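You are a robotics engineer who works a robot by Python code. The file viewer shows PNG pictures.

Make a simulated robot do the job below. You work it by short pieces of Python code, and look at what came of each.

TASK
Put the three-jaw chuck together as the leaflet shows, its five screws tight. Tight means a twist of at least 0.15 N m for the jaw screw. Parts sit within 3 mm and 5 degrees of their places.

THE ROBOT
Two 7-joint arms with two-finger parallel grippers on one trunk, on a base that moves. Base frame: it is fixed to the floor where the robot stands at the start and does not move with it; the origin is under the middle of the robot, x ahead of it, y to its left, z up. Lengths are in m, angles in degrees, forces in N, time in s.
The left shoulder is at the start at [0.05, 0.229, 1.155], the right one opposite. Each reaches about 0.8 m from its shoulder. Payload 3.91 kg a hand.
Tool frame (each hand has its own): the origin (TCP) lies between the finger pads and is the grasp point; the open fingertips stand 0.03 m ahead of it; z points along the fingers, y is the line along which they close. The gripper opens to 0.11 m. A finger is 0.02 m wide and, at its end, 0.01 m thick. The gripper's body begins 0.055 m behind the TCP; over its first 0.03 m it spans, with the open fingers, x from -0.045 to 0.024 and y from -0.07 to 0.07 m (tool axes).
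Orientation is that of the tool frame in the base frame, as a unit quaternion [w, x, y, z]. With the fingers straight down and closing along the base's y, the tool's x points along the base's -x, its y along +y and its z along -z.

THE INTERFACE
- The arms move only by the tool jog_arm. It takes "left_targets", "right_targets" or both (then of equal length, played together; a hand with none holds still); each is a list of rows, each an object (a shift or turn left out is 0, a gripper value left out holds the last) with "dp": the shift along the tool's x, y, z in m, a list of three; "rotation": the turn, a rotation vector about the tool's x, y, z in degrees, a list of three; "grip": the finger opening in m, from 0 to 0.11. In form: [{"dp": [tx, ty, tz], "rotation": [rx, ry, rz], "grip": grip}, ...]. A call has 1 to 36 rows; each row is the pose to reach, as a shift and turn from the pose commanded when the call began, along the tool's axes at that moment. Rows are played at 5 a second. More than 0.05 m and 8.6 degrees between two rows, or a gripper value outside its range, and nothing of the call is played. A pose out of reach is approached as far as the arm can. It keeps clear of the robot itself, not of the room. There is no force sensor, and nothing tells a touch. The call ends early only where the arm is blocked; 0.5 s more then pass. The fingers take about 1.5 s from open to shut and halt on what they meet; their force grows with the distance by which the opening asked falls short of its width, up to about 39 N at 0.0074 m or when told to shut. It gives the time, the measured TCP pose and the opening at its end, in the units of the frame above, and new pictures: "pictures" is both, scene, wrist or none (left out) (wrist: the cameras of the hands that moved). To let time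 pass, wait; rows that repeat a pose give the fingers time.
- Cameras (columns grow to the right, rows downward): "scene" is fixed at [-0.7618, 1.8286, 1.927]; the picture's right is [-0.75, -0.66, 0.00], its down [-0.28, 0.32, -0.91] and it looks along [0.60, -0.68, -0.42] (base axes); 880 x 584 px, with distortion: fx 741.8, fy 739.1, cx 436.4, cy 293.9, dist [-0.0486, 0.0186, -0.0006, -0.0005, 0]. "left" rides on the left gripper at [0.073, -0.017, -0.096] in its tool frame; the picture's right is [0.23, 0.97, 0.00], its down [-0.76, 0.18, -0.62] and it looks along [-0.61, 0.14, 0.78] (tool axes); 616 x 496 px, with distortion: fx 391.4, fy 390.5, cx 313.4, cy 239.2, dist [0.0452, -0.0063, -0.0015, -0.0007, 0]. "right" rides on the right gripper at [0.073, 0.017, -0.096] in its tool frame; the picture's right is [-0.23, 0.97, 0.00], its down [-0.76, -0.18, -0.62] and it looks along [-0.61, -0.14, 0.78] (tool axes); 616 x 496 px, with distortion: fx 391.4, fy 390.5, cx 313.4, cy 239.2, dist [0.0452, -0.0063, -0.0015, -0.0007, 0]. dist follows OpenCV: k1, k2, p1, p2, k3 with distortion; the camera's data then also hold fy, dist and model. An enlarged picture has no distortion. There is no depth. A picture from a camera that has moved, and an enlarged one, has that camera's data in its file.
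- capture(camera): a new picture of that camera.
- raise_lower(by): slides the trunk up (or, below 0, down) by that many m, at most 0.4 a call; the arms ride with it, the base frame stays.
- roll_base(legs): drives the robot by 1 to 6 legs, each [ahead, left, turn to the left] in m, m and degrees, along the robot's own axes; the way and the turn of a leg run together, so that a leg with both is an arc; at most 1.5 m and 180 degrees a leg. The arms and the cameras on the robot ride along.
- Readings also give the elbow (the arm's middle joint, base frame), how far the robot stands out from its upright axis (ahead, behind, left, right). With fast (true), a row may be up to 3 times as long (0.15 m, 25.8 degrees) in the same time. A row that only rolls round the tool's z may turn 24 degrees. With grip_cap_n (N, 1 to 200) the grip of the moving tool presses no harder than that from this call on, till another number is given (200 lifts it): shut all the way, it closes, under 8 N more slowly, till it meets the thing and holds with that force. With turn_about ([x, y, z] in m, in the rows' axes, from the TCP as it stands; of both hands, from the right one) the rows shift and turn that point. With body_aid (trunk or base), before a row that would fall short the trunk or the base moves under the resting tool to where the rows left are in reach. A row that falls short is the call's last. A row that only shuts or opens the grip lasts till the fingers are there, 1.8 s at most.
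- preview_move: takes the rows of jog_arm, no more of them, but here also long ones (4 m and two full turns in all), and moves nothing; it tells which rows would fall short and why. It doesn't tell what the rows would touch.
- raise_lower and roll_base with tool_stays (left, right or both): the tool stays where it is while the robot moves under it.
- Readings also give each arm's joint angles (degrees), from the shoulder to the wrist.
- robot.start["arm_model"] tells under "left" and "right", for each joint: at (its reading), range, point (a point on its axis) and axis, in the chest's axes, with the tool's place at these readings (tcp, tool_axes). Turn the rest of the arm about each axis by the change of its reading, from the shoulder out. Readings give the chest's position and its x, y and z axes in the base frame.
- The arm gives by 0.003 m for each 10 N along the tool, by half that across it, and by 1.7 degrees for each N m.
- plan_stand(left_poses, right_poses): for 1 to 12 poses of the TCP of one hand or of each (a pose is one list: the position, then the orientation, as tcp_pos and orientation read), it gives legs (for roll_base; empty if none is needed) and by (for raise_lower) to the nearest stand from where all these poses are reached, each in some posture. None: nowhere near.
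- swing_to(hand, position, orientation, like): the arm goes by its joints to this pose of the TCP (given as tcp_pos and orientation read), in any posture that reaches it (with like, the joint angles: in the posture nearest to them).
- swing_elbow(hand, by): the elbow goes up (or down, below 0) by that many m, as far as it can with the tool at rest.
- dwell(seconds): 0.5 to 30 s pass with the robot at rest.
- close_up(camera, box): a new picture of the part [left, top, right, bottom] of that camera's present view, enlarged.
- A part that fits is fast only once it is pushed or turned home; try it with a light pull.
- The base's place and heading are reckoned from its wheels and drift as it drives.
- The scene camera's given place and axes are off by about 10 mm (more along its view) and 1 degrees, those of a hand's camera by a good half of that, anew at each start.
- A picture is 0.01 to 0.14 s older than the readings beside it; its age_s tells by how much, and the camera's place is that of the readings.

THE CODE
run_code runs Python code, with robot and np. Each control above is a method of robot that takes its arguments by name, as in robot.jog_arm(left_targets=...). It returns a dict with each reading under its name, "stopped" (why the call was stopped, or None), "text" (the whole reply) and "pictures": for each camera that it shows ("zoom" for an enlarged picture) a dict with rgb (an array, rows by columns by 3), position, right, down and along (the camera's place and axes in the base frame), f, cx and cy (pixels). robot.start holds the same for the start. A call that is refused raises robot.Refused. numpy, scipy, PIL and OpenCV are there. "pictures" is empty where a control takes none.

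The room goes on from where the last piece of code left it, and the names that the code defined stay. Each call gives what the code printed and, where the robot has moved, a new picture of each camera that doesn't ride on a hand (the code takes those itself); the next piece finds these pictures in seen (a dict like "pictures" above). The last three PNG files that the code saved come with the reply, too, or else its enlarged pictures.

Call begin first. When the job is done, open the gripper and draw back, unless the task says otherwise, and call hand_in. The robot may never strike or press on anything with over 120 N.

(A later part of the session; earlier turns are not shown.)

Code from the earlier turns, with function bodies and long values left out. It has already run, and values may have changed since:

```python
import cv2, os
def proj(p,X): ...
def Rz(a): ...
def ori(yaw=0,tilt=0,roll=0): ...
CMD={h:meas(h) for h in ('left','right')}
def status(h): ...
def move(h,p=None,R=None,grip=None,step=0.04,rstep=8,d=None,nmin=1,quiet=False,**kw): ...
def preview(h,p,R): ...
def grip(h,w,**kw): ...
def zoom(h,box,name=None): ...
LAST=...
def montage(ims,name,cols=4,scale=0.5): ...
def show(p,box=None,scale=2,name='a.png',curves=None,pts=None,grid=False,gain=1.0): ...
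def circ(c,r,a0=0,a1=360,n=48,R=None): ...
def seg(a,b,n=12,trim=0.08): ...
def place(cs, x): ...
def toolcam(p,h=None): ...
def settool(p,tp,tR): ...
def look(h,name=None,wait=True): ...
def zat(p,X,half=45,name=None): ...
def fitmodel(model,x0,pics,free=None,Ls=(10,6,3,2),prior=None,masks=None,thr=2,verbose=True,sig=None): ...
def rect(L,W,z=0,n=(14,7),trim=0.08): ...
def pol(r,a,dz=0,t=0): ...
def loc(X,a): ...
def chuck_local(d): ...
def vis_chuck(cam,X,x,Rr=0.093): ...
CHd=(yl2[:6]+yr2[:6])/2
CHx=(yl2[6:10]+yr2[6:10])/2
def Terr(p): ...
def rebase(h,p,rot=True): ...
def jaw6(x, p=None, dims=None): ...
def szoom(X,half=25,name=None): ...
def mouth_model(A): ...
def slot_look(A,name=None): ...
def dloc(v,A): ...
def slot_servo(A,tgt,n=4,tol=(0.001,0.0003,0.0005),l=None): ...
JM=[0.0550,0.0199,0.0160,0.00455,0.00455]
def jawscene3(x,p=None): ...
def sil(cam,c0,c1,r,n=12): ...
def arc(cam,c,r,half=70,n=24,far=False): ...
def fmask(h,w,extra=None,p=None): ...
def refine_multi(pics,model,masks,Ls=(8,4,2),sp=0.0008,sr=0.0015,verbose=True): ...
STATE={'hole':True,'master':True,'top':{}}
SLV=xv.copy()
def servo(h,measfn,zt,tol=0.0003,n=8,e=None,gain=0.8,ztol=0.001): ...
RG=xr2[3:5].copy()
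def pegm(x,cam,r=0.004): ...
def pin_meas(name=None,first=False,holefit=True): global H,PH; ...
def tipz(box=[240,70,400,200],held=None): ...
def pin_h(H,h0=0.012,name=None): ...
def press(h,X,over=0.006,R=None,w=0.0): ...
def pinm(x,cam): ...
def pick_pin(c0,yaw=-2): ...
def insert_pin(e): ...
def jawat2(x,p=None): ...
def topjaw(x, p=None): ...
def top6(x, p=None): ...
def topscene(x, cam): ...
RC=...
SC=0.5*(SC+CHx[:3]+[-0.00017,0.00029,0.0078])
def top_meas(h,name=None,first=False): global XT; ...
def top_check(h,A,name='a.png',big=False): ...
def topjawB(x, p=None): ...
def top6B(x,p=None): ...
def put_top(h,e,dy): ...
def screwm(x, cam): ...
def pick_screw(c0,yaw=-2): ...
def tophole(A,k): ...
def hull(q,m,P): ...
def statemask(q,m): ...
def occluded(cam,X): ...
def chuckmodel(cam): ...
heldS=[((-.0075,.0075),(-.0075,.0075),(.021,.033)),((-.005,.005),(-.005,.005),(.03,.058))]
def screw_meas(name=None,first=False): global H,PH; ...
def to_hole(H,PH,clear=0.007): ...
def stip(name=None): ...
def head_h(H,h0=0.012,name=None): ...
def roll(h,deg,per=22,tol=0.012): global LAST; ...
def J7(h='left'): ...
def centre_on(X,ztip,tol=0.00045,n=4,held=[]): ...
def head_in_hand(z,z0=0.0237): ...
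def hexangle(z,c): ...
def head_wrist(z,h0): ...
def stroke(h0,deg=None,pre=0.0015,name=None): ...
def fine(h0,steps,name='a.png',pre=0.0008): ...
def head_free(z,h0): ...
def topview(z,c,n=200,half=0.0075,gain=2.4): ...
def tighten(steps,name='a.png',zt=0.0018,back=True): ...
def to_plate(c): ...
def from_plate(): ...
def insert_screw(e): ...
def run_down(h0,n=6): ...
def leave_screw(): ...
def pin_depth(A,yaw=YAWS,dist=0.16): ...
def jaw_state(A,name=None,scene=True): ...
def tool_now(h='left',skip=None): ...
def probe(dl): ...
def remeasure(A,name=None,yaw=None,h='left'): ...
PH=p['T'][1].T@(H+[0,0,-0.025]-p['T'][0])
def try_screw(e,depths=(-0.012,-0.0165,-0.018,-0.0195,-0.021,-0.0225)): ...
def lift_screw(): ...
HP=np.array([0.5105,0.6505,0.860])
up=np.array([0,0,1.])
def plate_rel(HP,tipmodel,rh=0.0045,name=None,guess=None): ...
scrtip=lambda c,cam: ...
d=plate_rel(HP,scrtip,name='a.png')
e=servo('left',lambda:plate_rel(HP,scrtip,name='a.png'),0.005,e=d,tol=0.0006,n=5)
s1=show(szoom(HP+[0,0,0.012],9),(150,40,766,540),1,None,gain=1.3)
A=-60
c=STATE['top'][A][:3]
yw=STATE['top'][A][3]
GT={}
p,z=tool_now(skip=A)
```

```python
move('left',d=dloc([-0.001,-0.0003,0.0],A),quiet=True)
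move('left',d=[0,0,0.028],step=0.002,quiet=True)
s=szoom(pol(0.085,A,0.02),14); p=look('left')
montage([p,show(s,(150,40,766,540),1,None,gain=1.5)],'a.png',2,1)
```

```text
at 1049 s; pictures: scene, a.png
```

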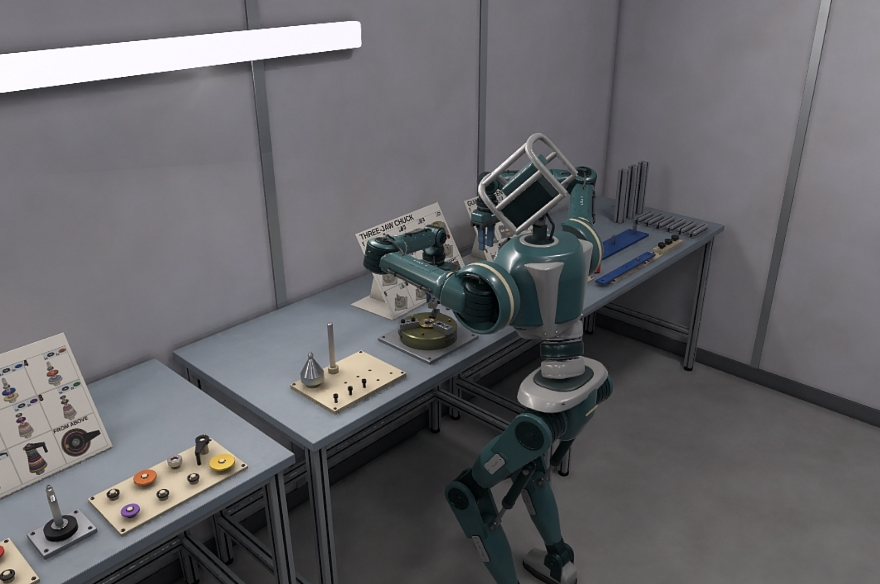

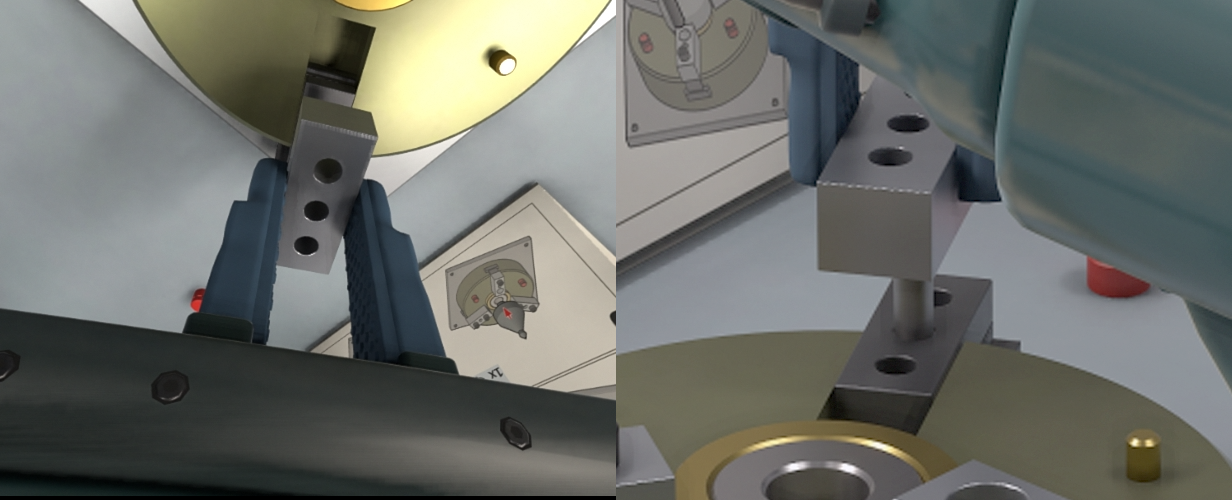

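```python
SAVED_TOP=dict(STATE['top']); STATE['top'].pop(-60)
move('left',[CMD['left'][0][0],CMD['left'][0][1],1.01],quiet=True)
T1=np.array([0.66,0.475]); T2=np.array([0.585,0.475]); T3=np.array([0.50,0.475])
move('left',[T1[0],T1[1],1.01],ori(0),quiet=True)
move('left',[T1[0],T1[1],0.94],step=0.02)
p=look('left')
rects=[np.array([[t[0]+a*.03,t[1]+b*.016,0.85] for a,b in [(1,1),(1,-1),(-1,-1),(-1,1),(1,1)]]) for t in (T1,T2,T3)]
s=szoom([0.58,0.475,0.86],36)
montage([show(p,None,1,None,rects),show(s,None,1,None,rects,gain=1.3)],'a.png',2,1)
```

```text
left t=1053 p=[0.6589 0.476  0.9396] err_mm=[-1.1  1.  -0.4] rot_err=[ 0.    0.34 -0.34] grip=0.0235 J=[102.4, 43.1, -110.0, 100.2, 97.3, -77.3, 54.0]
at 1054 s; pictures: scene, a.png
```

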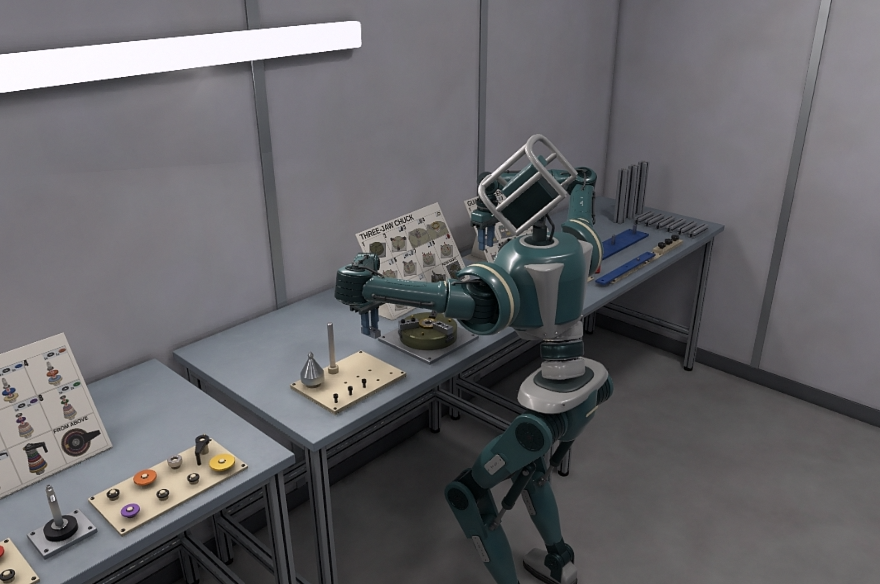

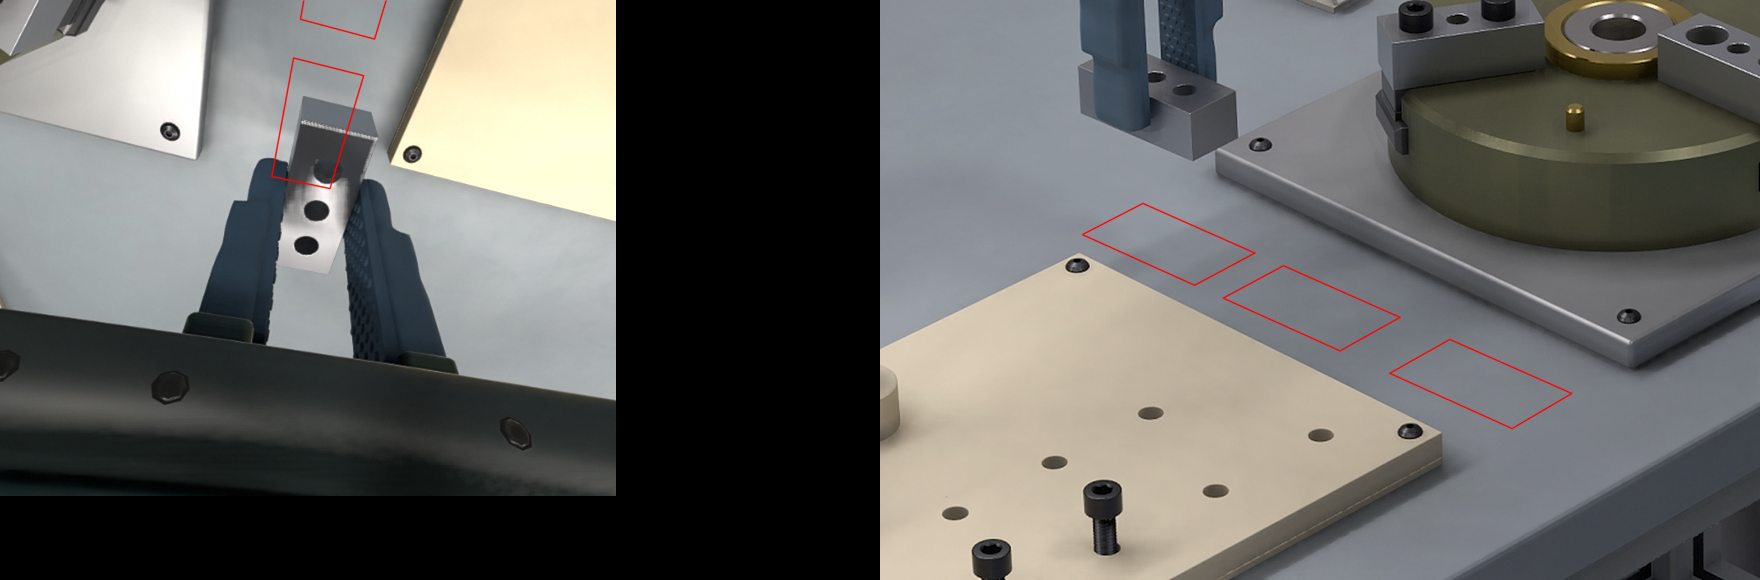

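```python
T1=np.array([0.66,0.463]); T2=np.array([0.585,0.466]); T3=np.array([0.50,0.470])
PARK={}
def park(name,T,zt,w=0.036):
    move('left',[T[0],T[1],zt+0.03],ori(-2),quiet=True)
    move('left',[T[0],T[1],zt+0.006],step=0.01,quiet=True)
    move('left',[T[0],T[1],zt-0.0015],step=0.0025)
    p=look('left'); PARK[name]=(p['T'][0].copy(),p['T'][1].copy())
    grip('left',w,quiet=True); move('left',d=[0,0,0.04],step=0.012,quiet=True); move('left',[T[0],T[1],1.01],quiet=True)
park('top-60',T1,0.888)
A=180; c=STATE['top'][A][:3]; yw=STATE['top'][A][3]-360
move('left',[0.57,0.40,1.02],ori(-80),quiet=True)
move('left',[c[0],c[1],1.01],ori(-150),quiet=True)
move('left',[c[0],c[1],1.0],ori(yw))
p,z=centre_on(c,c[2]+0.010,tol=0.0008,n=2); rebase('left',p)
p,z=centre_on(c,c[2]-0.012,tol=0.0007,n=2)
grip('left',0.0,quiet=True)
p,z=tool_now(skip=A); GT[A]=(p['T'][1].T@(c-p['T'][0])); print('jaw top in tool',GT[A]*1000,LAST['left_grip_width'])
move('left',d=dloc([0.0235,0,0.0005],A),step=0.003)
p,z=tool_now(skip=A); print(loc(p['T'][0],A)*1000,Terr(p))
move('left',d=dloc([-0.001,0,0.0],A),quiet=True)
move('left',d=[0,0,0.028],step=0.002,quiet=True)
s=szoom(pol(0.085,A,0.02),14); p=look('left')
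montage([p,show(s,(150,40,766,540),1,None,gain=1.5)],'a.png',2,1)
```

```text
left t=1057 p=[0.6597 0.464  0.888 ] err_mm=[-0.3  1.   1.5] rot_err=[-0.11  0.12  0.17] grip=0.0235 J=[96.1, 40.3, -111.4, 98.4, 92.4, -72.2, 54.6]
left t=1066 p=[0.5077 0.3209 1.0006] err_mm=[-0.9  0.5  0.6] rot_err=[-0.11  0.12 -0.37] grip=0.0357 J=[99.8, 25.8, -91.8, 122.9, 98.8, -87.1, -86.4]
centred [ 0.38 -0.66  0.4 ] steps 2 rot [-0.14  0.09 -0.07]
centred [0.06 0.07 0.12] steps 2 rot [-0.06 -0.06  0.03]
jaw top in tool [ 0.0286  0.2147 18.5881] 0.0236
left t=1076 p=[0.4868 0.3231 0.9417] err_mm=[ 1.5  2.  -0.6] rot_err=[ 0.02 -0.2  -0.18] grip=0.0236 J=[93.7, 24.9, -98.7, 127.3, 88.3, -82.2, -80.7]
[86.4224 -0.9784 39.5824] (array([ 0.13,  0.87, -1.21]), array([ 0.01, -0.09, -0.1 ]))
at 1081 s; pictures: scene, a.png
```

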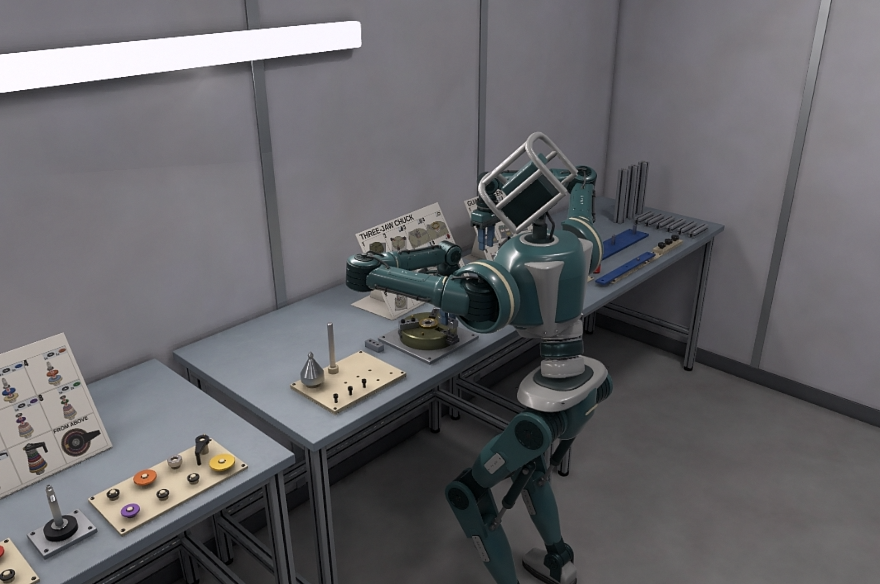

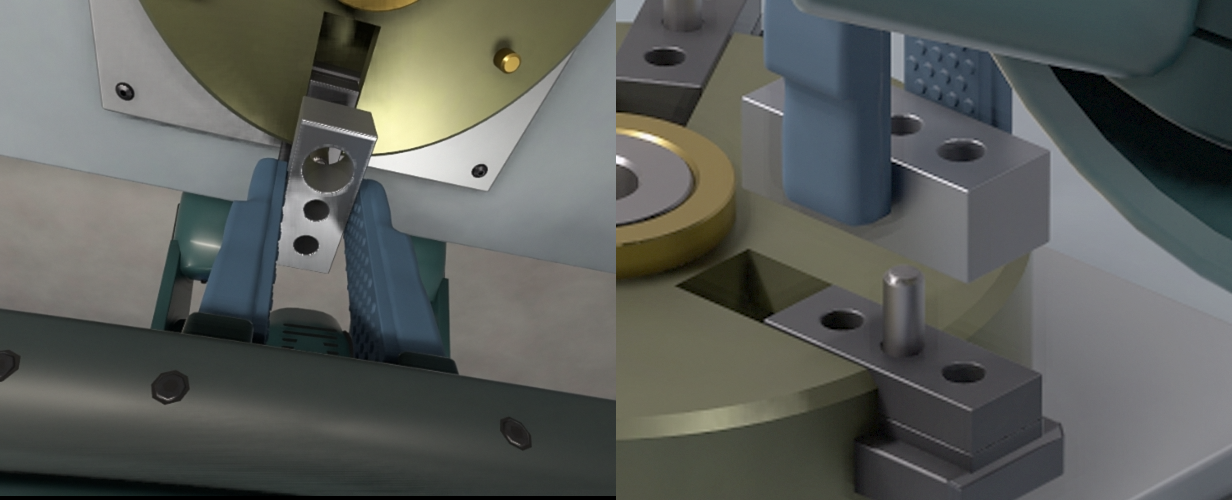

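```python
STATE['top'].pop(180)
move('left',[CMD['left'][0][0],CMD['left'][0][1],1.02],quiet=True)
move('left',[0.53,0.38,1.02],ori(-100),quiet=True)
move('left',[T2[0],T2[1],1.01],ori(-2),quiet=True)
park('top180',T2,0.8886)
def master_look(A,name=None,r=0.086):
    yw=A+CHx[3]-(360 if A==180 else 0); R=ori(yw); c=pol(r,A,0.0003)
    tp=pol(r+0.0178,A,0.0003+0.0187+0.045)
    move('left',tp+[0,0,0.03],R,grip=0.032,quiet=True); move('left',tp,R,quiet=True)
    p,z0=tool_now(); z=zat(p,c,70)
    mm=lambda x,cam: place([circ([k*0.016,0,0],JM[3],n=24) for k in (-1,1)]+rect(JM[0],JM[1]),np.r_[pol(x[0],A,x[2],x[1]),A+CHx[3]+x[3]])
    ms=lambda x,cam: mm(x,cam)[:2] if cam.get('hand')=='scene' else mm(x,cam)
    s=szoom(c,12)
    x=fitmodel(ms,[r,0,0.0003,0],[z,s],Ls=(14,8,4,2),masks=[fmask('left',0.032,None,z),None],verbose=False,prior=[.003,.001,.001,1])
    print('master',A,np.round(x[:3]*1000,2),x[3])
    im=[show(z,None,1,None,mm(x,z),gain=1.8),show(z,None,1,None,gain=2.2),show(s,(150,40,766,540),1,None,ms(x,s),gain=1.6)]
    rebase('left',p)
    return x,im
move('left',[0.60,0.36,1.01],ori(-50),quiet=True)
xm1,im1=master_look(-60)
move('left',d=[0,0,0.04],quiet=True); move('left',[0.53,0.30,1.01],ori(-130),quiet=True)
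xm2,im2=master_look(180)
montage(im1+im2,'a.png',3,0.8)
```

```text
left t=1090 p=[0.5861 0.4672 0.8888] err_mm=[1.1 1.2 1.7] rot_err=[-0.23  0.    0.17] grip=0.0236 J=[96.5, 47.9, -113.4, 116.0, 85.8, -71.3, 65.6]
master -60 [85.95  0.19  1.15] -0.35319237962066546
master 180 [85.77 -0.47  0.74] -0.28885211286841245
at 1103 s; pictures: scene, a.png
```

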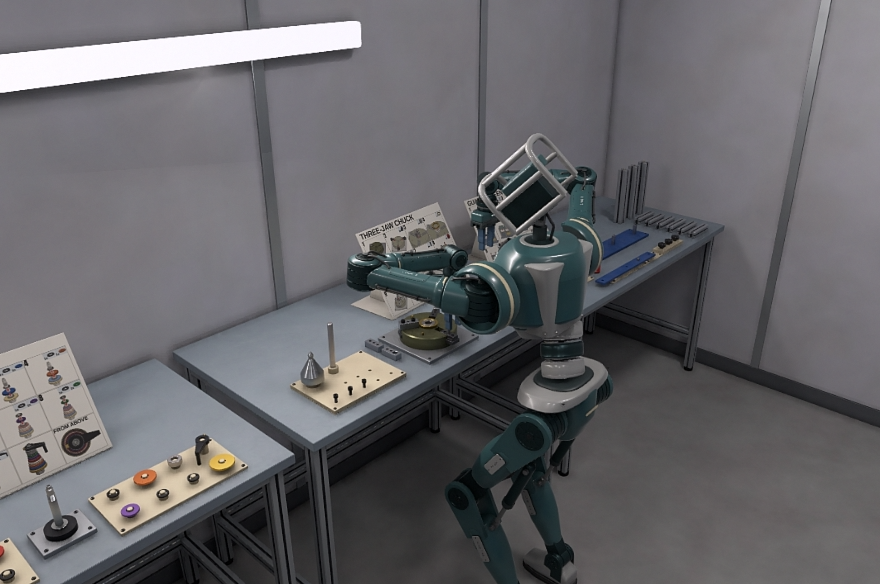

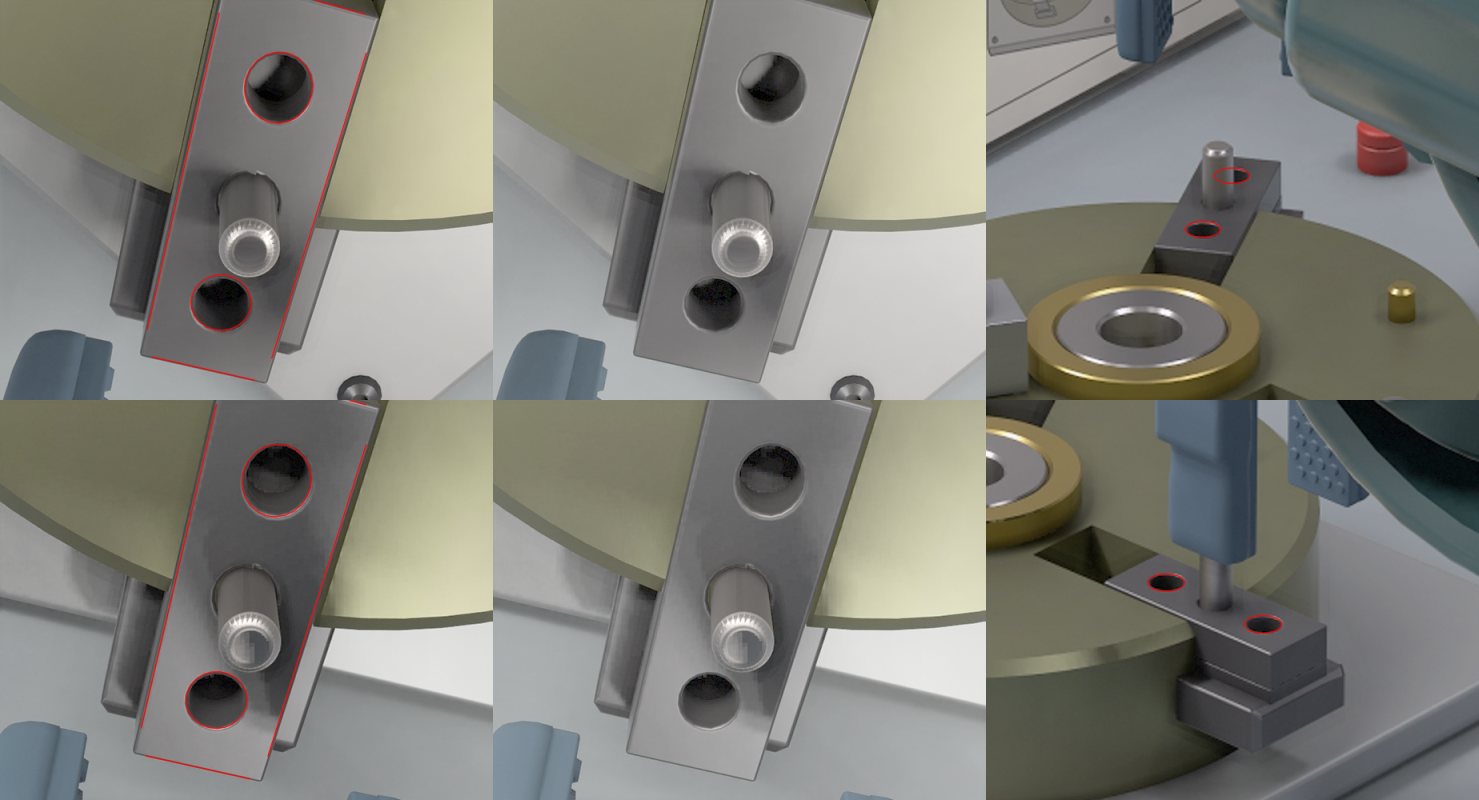

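```python
def tool_servo(A,tgt,tol=(0.0006,0.0004,0.0005),n=4,held=None):
    "tool origin to tgt in the slot's axes"
    for i in range(n+1):
        p,z=tool_now2(held); l=loc(p['T'][0],A); e=np.array(tgt)-l
        if (np.abs(e)<tol).all() or i==n: break
        d=e.copy(); d[np.abs(e)<np.array(tol)*0.6]=0
        if np.abs(e).max()<0.0015: d*=0.8
        move('left',d=dloc(d,A),step=0.006,quiet=True)
    yw=np.degrees(np.arctan2(-p['T'][1][1,0],-p['T'][1][0,0]))
    print('tool',np.round(l*1000,2),'steps',i,'yaw vs slot',round((yw-A-CHx[3]+180)%360-180,2),'tilt',np.round(np.degrees(Rz(-(A+CHx[3]))@p['T'][1][:,2])[:2],2)); return p,z,l
def boxmask(q,P):
    m=np.zeros(q['rgb'].shape[:2],np.uint8); cv2.fillConvexPoly(m,cv2.convexHull(proj(q,P).astype(np.int32)),1); return m
def master_pts(c,R):
    P=[[a*.029,b*.0112,0.0005] for a in (1,-1) for b in (1,-1)]+[[a*.029,b*.017,z_] for a in (1,-1) for b in (1,-1) for z_ in (-.0125,-.025)]+[[a*.0045,b*.0045,0.017] for a in (1,-1) for b in (1,-1)]
    return np.array(P)@R.T+c
MPOS={}
def tool_now2(held=None,h='left'):
    p=look(h); z=zoom(h,[200,0,470,219]); settool(z,*p['T']); w=LAST[h+'_grip_width']
    def mdl(cam):
        cs=place(chuck_local(CHd),CHx); ok=vis_chuck(cam,np.vstack(cs),CHx); ok[:40]=False
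        ex=[circ(RC,RG[0],n=50),circ(RC,RG[1],n=40),circ(SC,SLV[6],n=30)]
        cs=cs+ex; ok=np.r_[ok,np.ones(sum(len(c) for c in ex),bool)]
        return cs,ok&~occluded(cam,np.vstack(cs))
    ms=[]
    for q in (p,z):
        m=fmask(h,w,[],q)
        P=place([circ([0,0,0.0],RG[0]+0.001,n=20)],np.r_[CHx[:3],0])[0]
        if held is not None: m=m|boxmask(q,master_pts(p['T'][0]+p['T'][1]@held,p['T'][1]@np.diag([1.,-1,-1])))
        for A_,r_ in MPOS.items(): m=m|boxmask(q,master_pts(pol(r_,A_,0.0007),Rz(A_+CHx[3])))
        ms.append(m)
    refine_multi([p,z],mdl,ms,verbose=False)
    return p,z
MPOS={180:0.0858,-60:0.086}
A=180
p,z,l=tool_servo(A,[0.0858+0.0178,-0.0003,0.0007+0.020+0.030],tol=(0.001,0.001,0.001))
p,z,l=tool_servo(A,[0.0858+0.0178,-0.0003,0.0007+0.020])
montage([p,z,show(szoom(pol(0.095,A,0.0),12),(150,40,766,540),1,None,gain=1.5)],'a.png',3,0.8)
```

```text
tool [103.47  -0.04  51.11] steps 2 yaw vs slot -0.03 tilt [-0.29 -0.16]
tool [103.49  -0.36  20.91] steps 2 yaw vs slot -0.02 tilt [-0.36 -0.19]
at 1110 s; pictures: scene, a.png
```

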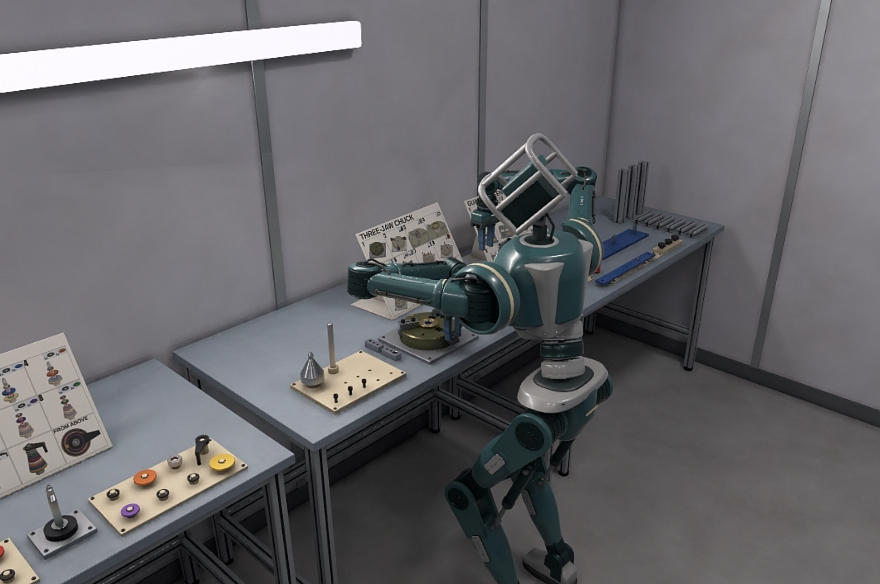

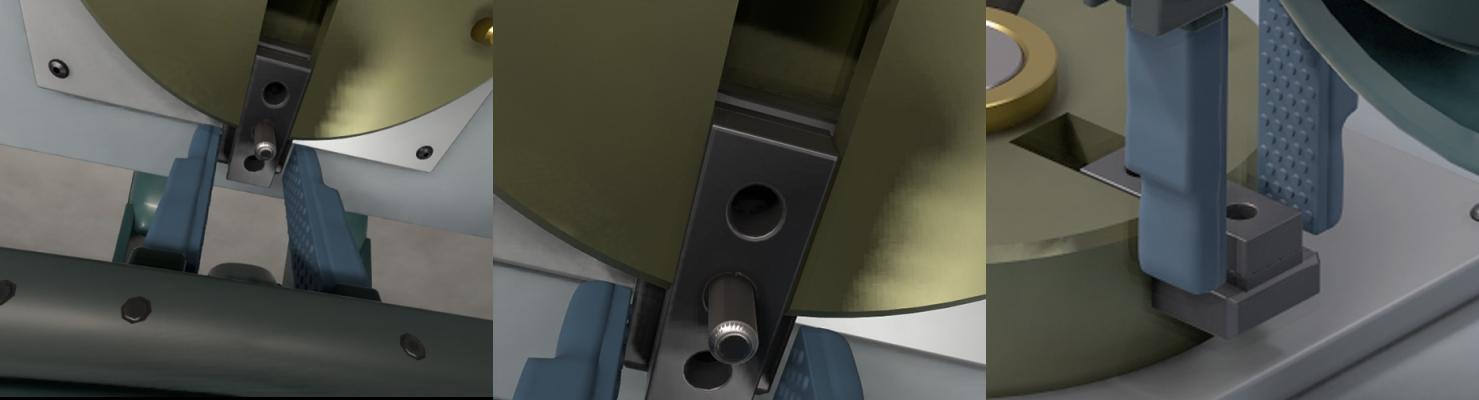

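```python
grip('left',0.0,quiet=True); print(LAST['left_grip_width'])
XM=np.array([0.0177,0,0.0202]); MPOS.pop(180)
p,z=tool_now2(XM); print(loc(p['T'][0],A)*1000)
def in_hand(z,x0,name=None):
    fm=fmask('left',LAST['left_grip_width'],None,z); zt=toolcam(z)
    def m(x,cam):
        cs=jaw6(x); return [c_ for i,c_ in enumerate(cs) if i!=5]
    x=fitmodel(m,list(x0)+[0,0,0],[zt],free=[0,1,2,5],Ls=(8,4,2),masks=[fm],verbose=False,prior=[.002,.0005,.001,.01,.01,.01])
    print('in hand',np.round(x[:3]*1000,2),np.round(np.degrees(x[3:]),2))
    return x,show(zt,None,1,name,m(x,zt),gain=1.8)
xh,im=in_hand(z,XM)
preview('left',CMD['left'][0]+dloc([0.038,0,0],A),CMD['left'][1])
montage([im],'a.png',1,1)
```

```text
0.0205
[103.4991  -0.1459  20.9083]
in hand [17.87 -0.34 19.64] [0.   0.   0.14]
every row is in reach
at 1111 s; pictures: scene, a.png
```

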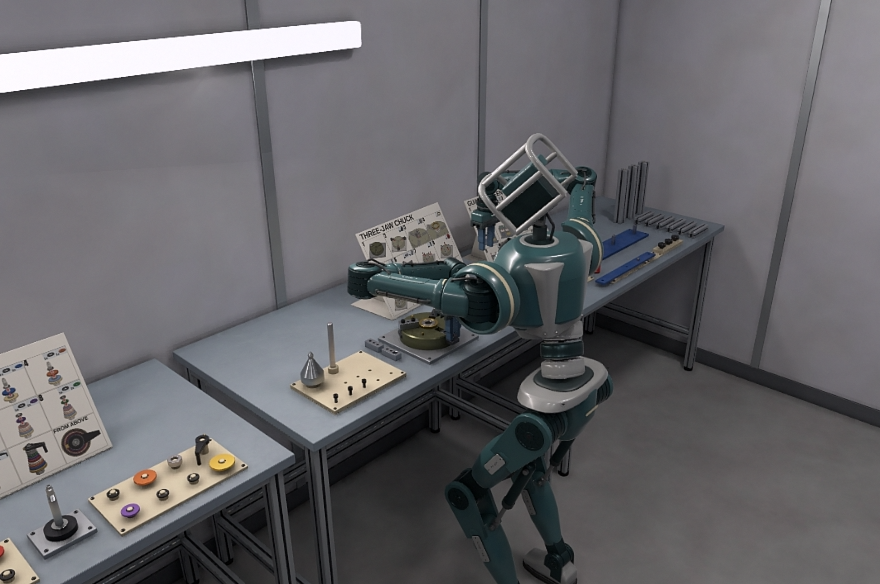

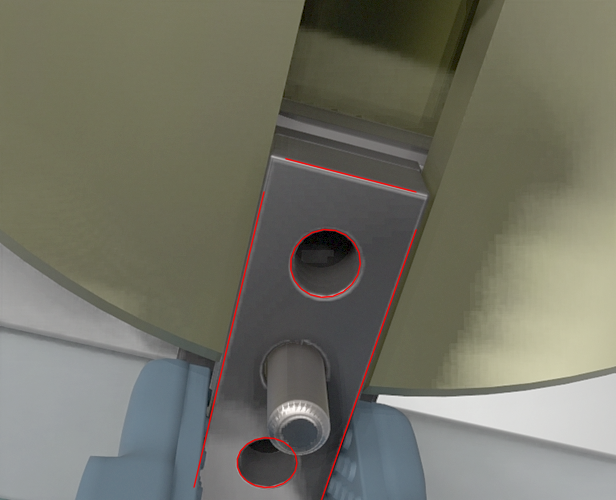

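```python
XH=xh[:3].copy()
def mouth_meas(A,name=None,scene=True):
    p,z=tool_now2(XH); l=loc(p['T'][0]+p['T'][1]@XH,A)
    s=szoom(pol(l[0]-0.01,A,0),14)
    hm=lambda x,cam: place([circ([k*0.016,0,0],.0045,n=24) for k in ((-1,) if A==-60 else (-1,))]+[seg([-.0278,-.01,0],[-.0278,.01,0],12),seg([-.026,-.0102,0],[-.008,-.0102,0],12),seg([-.026,.0102,0],[-.008,.0102,0],12)],np.r_[pol(x[0],A,x[2],x[1]),A+CHx[3]])
    xs=fitmodel(hm,l,[s],free=[1,2],Ls=(8,4,2),verbose=False)
    yw=np.degrees(np.arctan2(-p['T'][1][1,0],-p['T'][1][0,0]))
    print('centre wrist',np.round(l*1000,2),'scene',np.round(xs*1000,2),'yaw',round((yw-A-CHx[3]+180)%360-180,2),'tilt',np.round(np.degrees(Rz(-(A+CHx[3]))@p['T'][1][:,2])[:2],2),'err',Terr(p)[0])
    if name: montage([show(z,None,1,None,mouth_model(A),gain=1.6),show(s,(150,40,766,540),1,None,hm(xs,s),gain=1.8)],name,2,1)
    return l,xs,p
l,xs,p=mouth_meas(A)
move('left',d=dloc([0.013,0,0],A),step=0.003,quiet=True); l,xs,p=mouth_meas(A)
move('left',d=dloc([0.013,0,0],A),step=0.003,quiet=True); l,xs,p=mouth_meas(A,'a.png')
move('left',d=dloc([0.012,0,0],A),step=0.003); l,xs,p=mouth_meas(A,'b.png')
```

```text
centre wrist [85.51 -0.51  1.36] scene [85.51 -0.06  0.27] yaw -0.03 tilt [-0.37 -0.1 ] err [-0.45 -0.88  0.97]
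centre wrist [98.24 -0.57  1.09] scene [98.24 -0.22  0.39] yaw -0.14 tilt [-0.46 -0.01] err [-0.2  -0.76  0.67]
centre wrist [109.35  -0.61   1.02] scene [109.35   2.13  -1.42] yaw -0.26 tilt [-0.42 -0.02] err [ 1.7  -0.76  0.61]
left t=1116 p=[0.4315 0.3252 0.9242] err_mm=[0.7 1.  2.8] rot_err=[ 0.25  0.15 -0.1 ] grip=0.0205 J=[92.0, 21.9, -100.8, 136.1, 84.0, -82.0, -68.2]
centre wrist [123.63  -1.88   2.07] scene [123.63  -2.09   0.97] yaw -0.06 tilt [-0.04 -0.23] err [-0.4   0.45  1.78]
at 1117 s; pictures: scene, a.png, b.png
```

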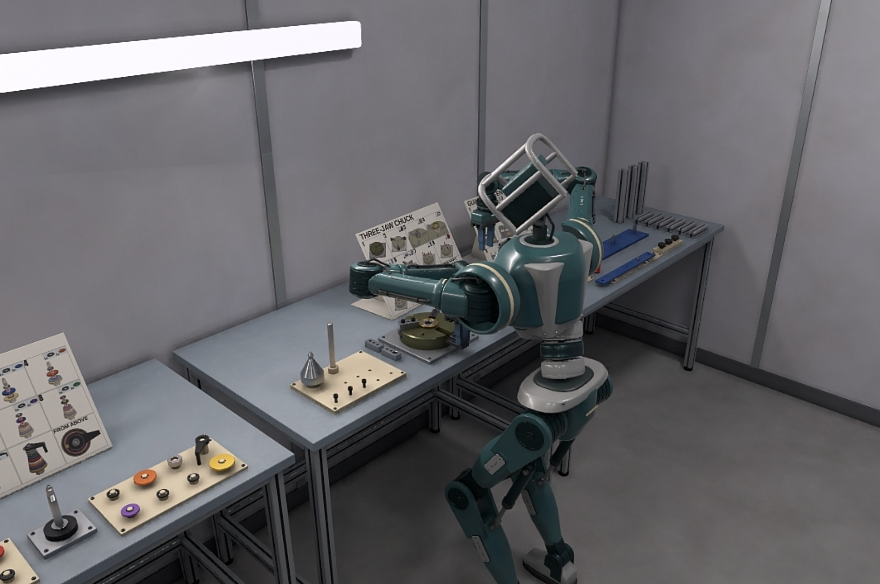

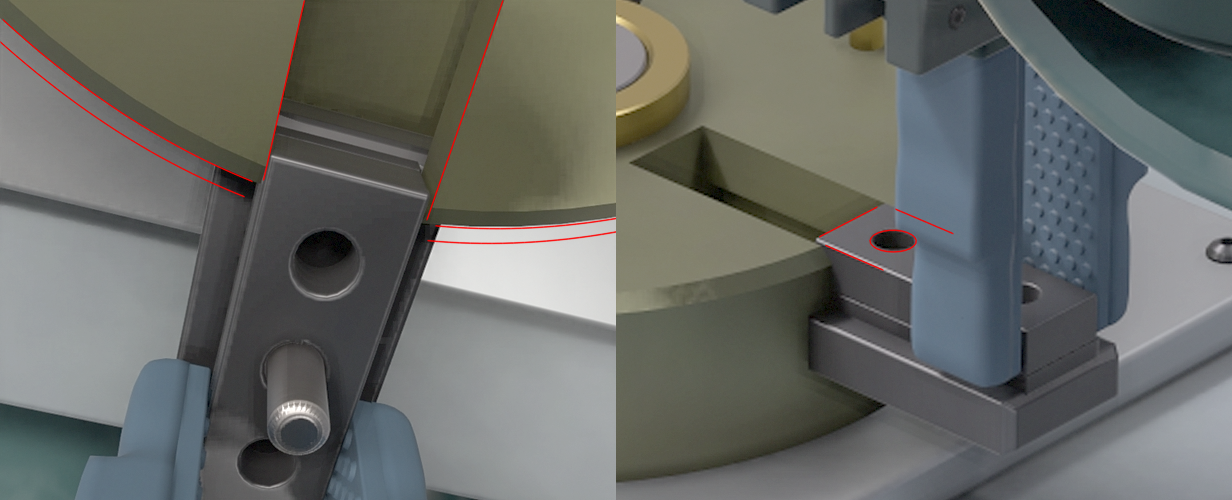

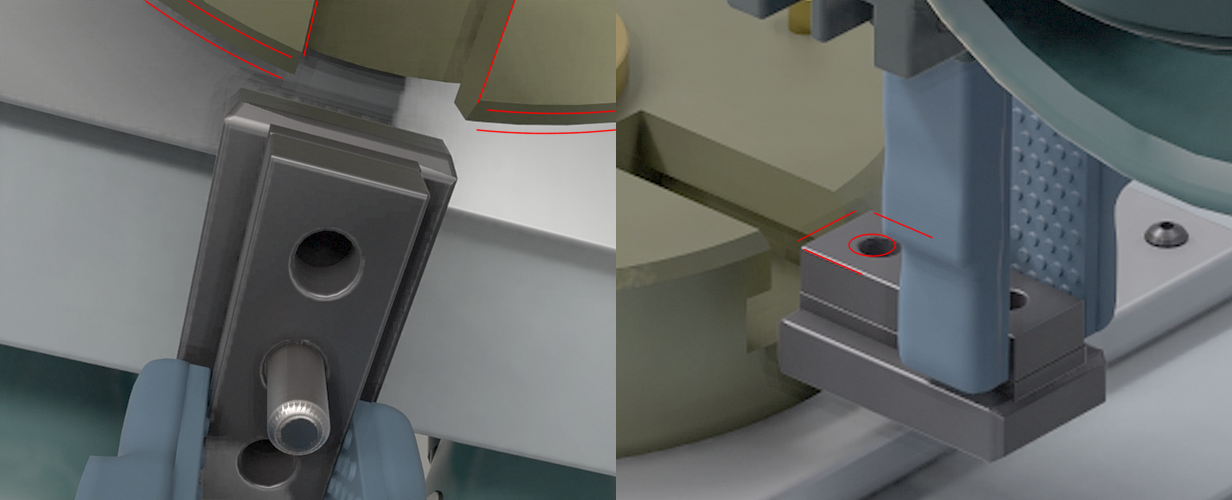

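```python
z,l=slot_look(A,'b.png')
move('left',d=[0.002,0,0.0],quiet=True)
move('left',[CMD['left'][0][0],CMD['left'][0][1],0.96],step=0.01,quiet=True)
move('left',[0.48,0.33,1.02],quiet=True)
move('left',[0.52,0.40,1.02],ori(-100),quiet=True)
T3=np.array([0.520,0.470])
move('left',[T3[0],T3[1],1.01],ori(-2),quiet=True)
XH1=XH.copy()
park('master',T3,0.8945,0.032)
move('left',[0.60,0.36,1.01],ori(-50),quiet=True)
A=-60; R=ori(A+CHx[3]); tgt=[0.086+0.0178,0.0,0.0007+0.020]
move('left',pol(tgt[0],A,0.09),R,quiet=True); move('left',pol(tgt[0],A,0.055),R,quiet=True)
p,z,l=tool_servo(A,[tgt[0],0,tgt[2]+0.030],tol=(0.001,0.001,0.001))
p,z,l=tool_servo(A,tgt)
montage([p,z,show(szoom(pol(0.095,A,0.0),12),(150,40,766,540),1,None,gain=1.5)],'a.png',3,0.8)
```

```text
refine_z [-2.27  0.27 -0.48  0.08  0.26  0.08] n 32 med 0.29
refine_z [-0.05  0.05 -0.16  0.01  0.04 -0.05] n 53 med 0.2
jaw centre [124.6   -1.79   1.64] lead [96.6  -1.77  1.66]
left t=1130 p=[0.5207 0.4694 0.8953] err_mm=[ 0.7 -0.6  2.3] rot_err=[ 0.23  0.11 -0.06] grip=0.0205 J=[97.3, 53.7, -113.3, 130.4, 82.1, -74.3, 74.5]
tool [102.99   0.16  50.85] steps 1 yaw vs slot 0.01 tilt [-0.09 -0.11]
tool [103.29   0.13  20.21] steps 1 yaw vs slot 0.02 tilt [-0.08 -0.14]
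at 1141 s; pictures: scene, b.png, a.png
```

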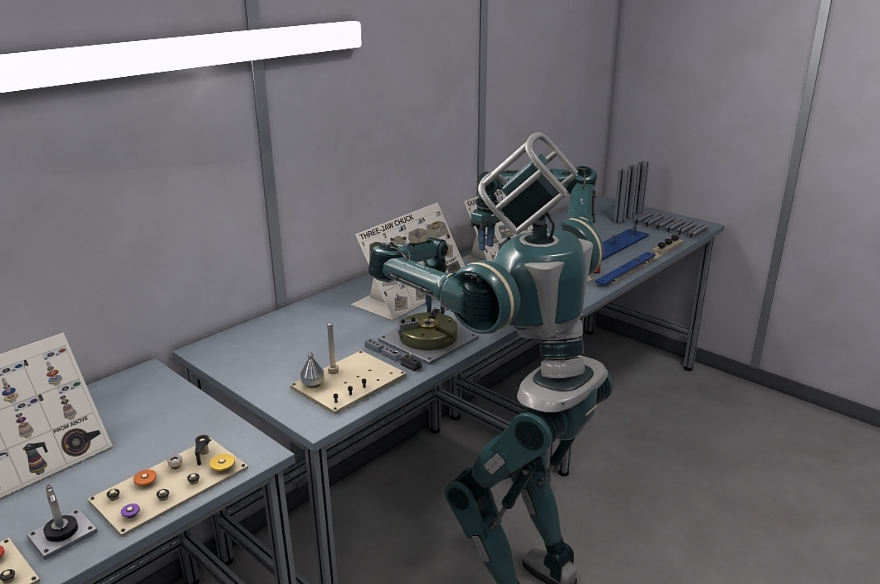

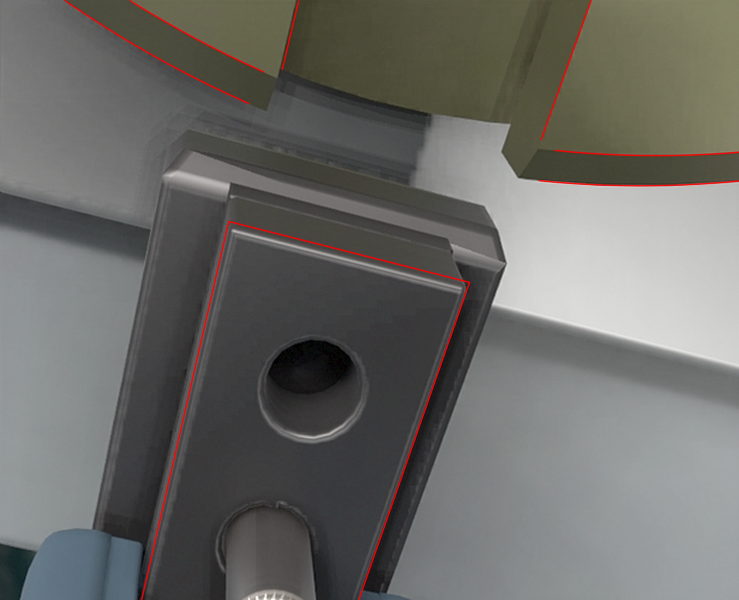

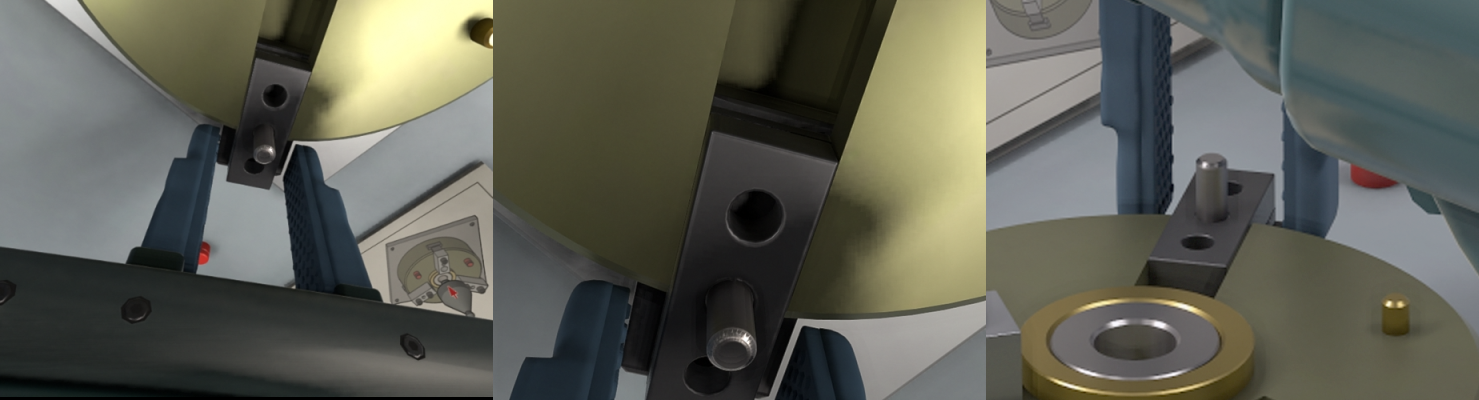

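```python
grip('left',0.0,quiet=True); print(LAST['left_grip_width']); MPOS.pop(-60)
p,z=tool_now2(XM); xh,im=in_hand(z,XM); XH=xh[:3].copy()
move('left',d=dloc([0.014,0,0],A),step=0.003,quiet=True); z,l=slot_look(A)
move('left',d=dloc([0.012,0,0],A),step=0.003,quiet=True); z,lref=slot_look(A,'a.png')
move('left',d=dloc([0.012,0,0],A),step=0.003); z,l=slot_look(A)
assert l[0]>0.093
move('left',d=dloc([0.002,0,0],A),quiet=True)
move('left',d=[0,0,0.04],step=0.01,quiet=True); move('left',[CMD['left'][0][0],CMD['left'][0][1],1.01],quiet=True)
move('left',[0.53,0.28,1.02],ori(-130),quiet=True)
A=180; R=ori(A+CHx[3]-360)
move('left',pol(0.130,A,0.10),R,quiet=True)
move('left',pol(0.141,A,0.045),R,quiet=True)
p,z=tool_now2(XH); print(loc(p['T'][0],A)*1000,Terr(p))
```

```text
0.0208
in hand [17.47 -0.14 18.72] [ 0.    0.   -0.36]
refine_z [ 0.95 -0.86 -0.68 -0.12 -0.26 -1.05] n 94 med 0.31
refine_z [ 0.25 -0.17 -0.62 -0.14 -0.17 -0.21] n 118 med 0.19
jaw centre [100.04   0.     1.13] lead [72.04  0.03  1.27]
refine_z [ 1.43 -1.63 -0.8  -0.32 -0.16 -0.04] n 68 med 0.33
refine_z [ 0.1  -0.07 -0.32 -0.12 -0.05  0.06] n 98 med 0.16
jaw centre [111.52   0.24   0.97] lead [83.52  0.26  1.09]
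left t=1146 p=[0.6379 0.1952 0.9209] err_mm=[ 2.3  0.9 -0.4] rot_err=[ 0.22  0.14 -0.17] grip=0.0208 J=[92.7, -1.7, -101.7, 75.8, 95.8, -79.3, 14.0]
refine_z [ 0.71 -2.16 -0.22 -0.17 -0.    0.2 ] n 40 med 0.18
refine_z [ 0.05 -0.01 -0.15 -0.1   0.02  0.22] n 65 med 0.14
jaw centre [123.91   0.76  -0.46] lead [95.91  0.78 -0.39]
[142.0316   1.5442  45.0736] (array([-1.09, -1.5 ,  0.07]), array([ 0.16,  0.23, -0.11]))
at 1155 s; pictures: scene, a.png
```

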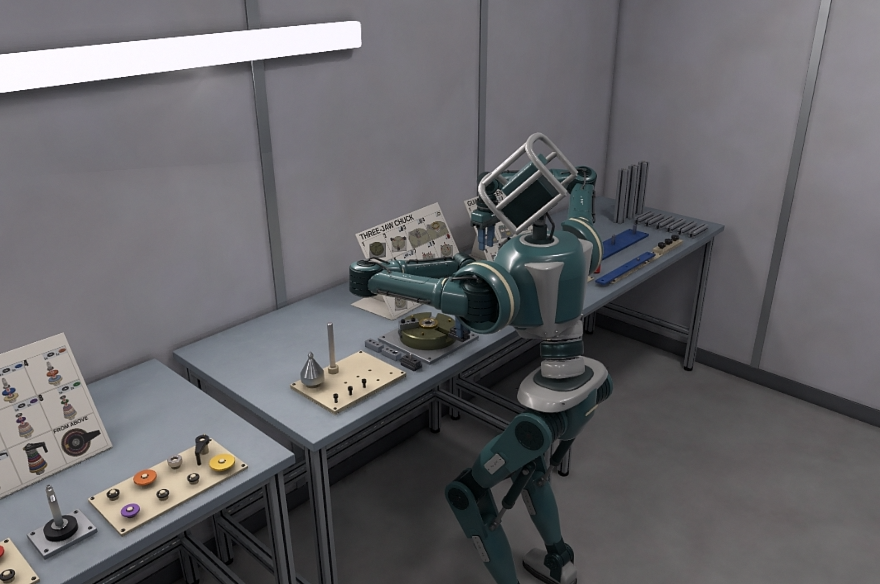

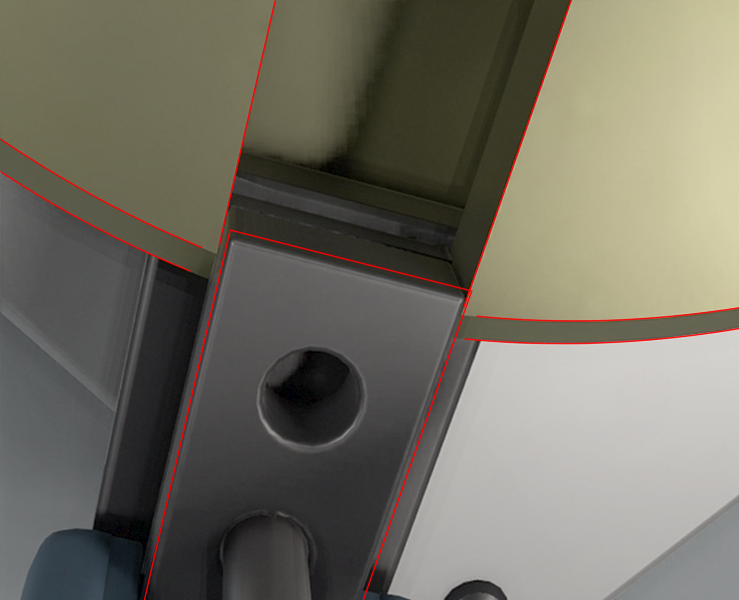

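```python
rebase('left',p)
move('left',pol(0.1415,A,0.0012+XH[2]),R,step=0.008)
l=slot_servo(A,[0.0925,0.0001,0.0011],n=5)
z,l=slot_look(A,'a.png')
s=szoom(pol(0.10,A,-0.005),10); c=loc(z['T'][0]+z['T'][1]@XH,A)
show(s,None,1,'b.png',jawscene3([c[0],0,0.0004,A]),gain=1.8)
```

```text
left t=1156 p=[0.4331 0.3241 0.9238] err_mm=[2.8 0.9 2.4] rot_err=[-0.23  0.    0.07] grip=0.0208 J=[89.4, 22.7, -99.2, 135.9, 82.7, -83.7, -69.1]
refine_z [-1.52  0.07 -0.63  0.08  0.29  0.03] n 34 med 0.2
refine_z [-0.08 -0.07 -0.28  0.05  0.08  0.08] n 59 med 0.19
jaw centre [123.62  -1.1    2.46] lead [95.62 -1.07  2.44]
refine_z [-1.68 -0.45 -0.64  0.03  0.3  -0.05] n 42 med 0.57
refine_z [-0.11 -0.08 -0.27  0.1   0.08  0.28] n 72 med 0.2
jaw centre [120.54  -0.17   1.49] lead [92.54 -0.17  1.48]
refine_z [-1.77 -0.47 -0.69  0.04  0.32 -0.06] n 43 med 0.41
refine_z [-0.1  -0.07 -0.29  0.1   0.09  0.28] n 71 med 0.17
jaw centre [120.53  -0.21   1.43] lead [92.53 -0.2   1.42]
at 1158 s; pictures: scene, a.png, b.png
```

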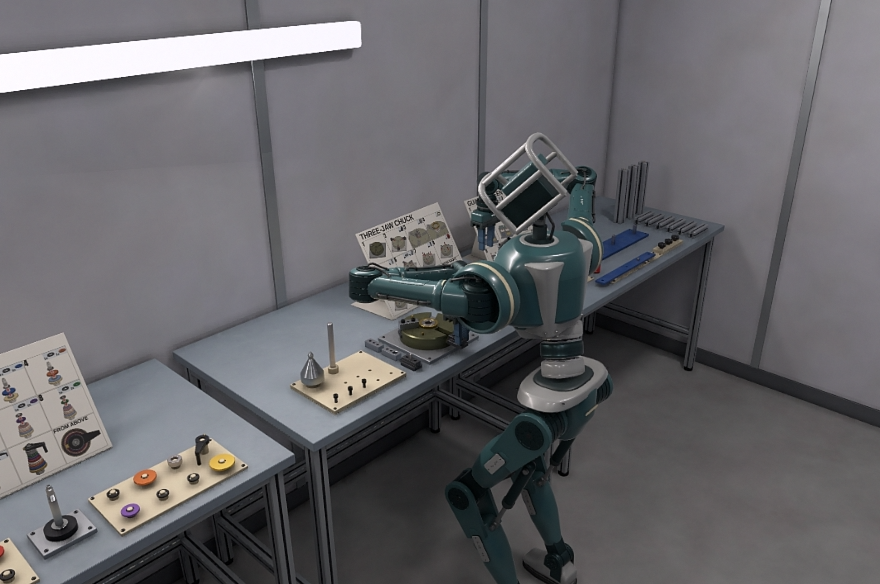

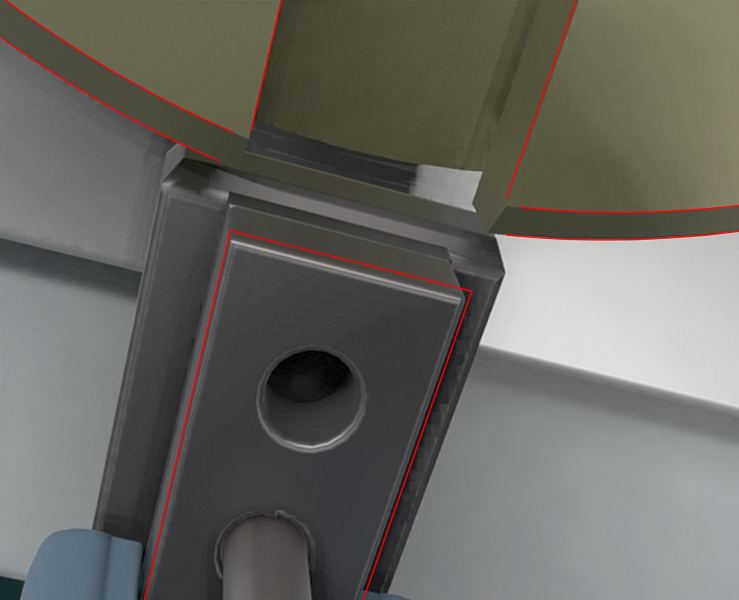

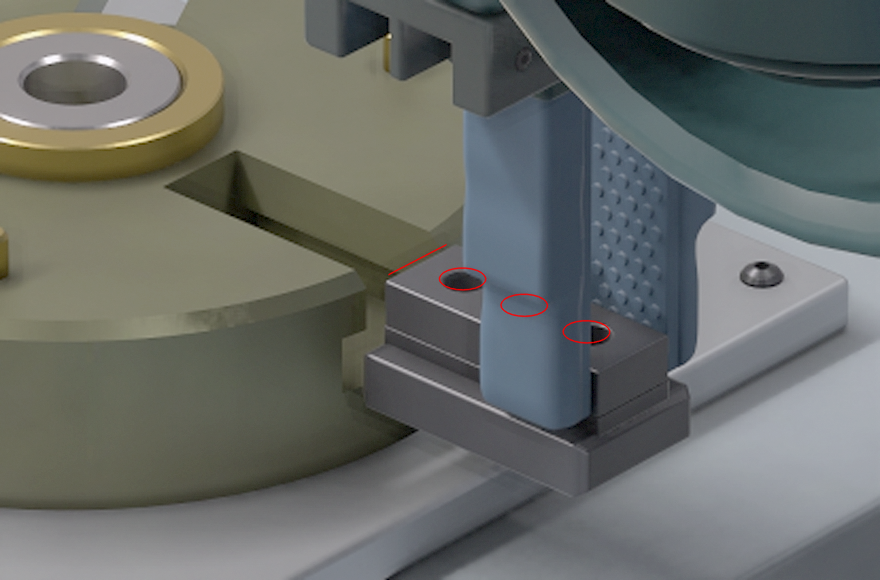

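```python
move('left',d=dloc([-0.008,0.0002,0.0],A),step=0.0015,quiet=True)
z,l=slot_look(A,'a.png'); print(status('left'))
```

```text
refine_z [-1.53 -0.66 -0.93  0.12  0.38  0.2 ] n 62 med 0.36
refine_z [-0.14 -0.06 -0.41  0.05  0.15  0.09] n 93 med 0.18
jaw centre [113.72   0.16   1.24] lead [85.72  0.19  1.36]
left t=1160 p=[0.4424 0.3234 0.9228] err_mm=[1.  2.  2.7] rot_err=[-0.12 -0.34 -0.16] grip=0.0208 J=[89.5, 22.9, -99.2, 134.2, 82.8, -83.6, -70.9]
at 1160 s; pictures: scene, a.png
```

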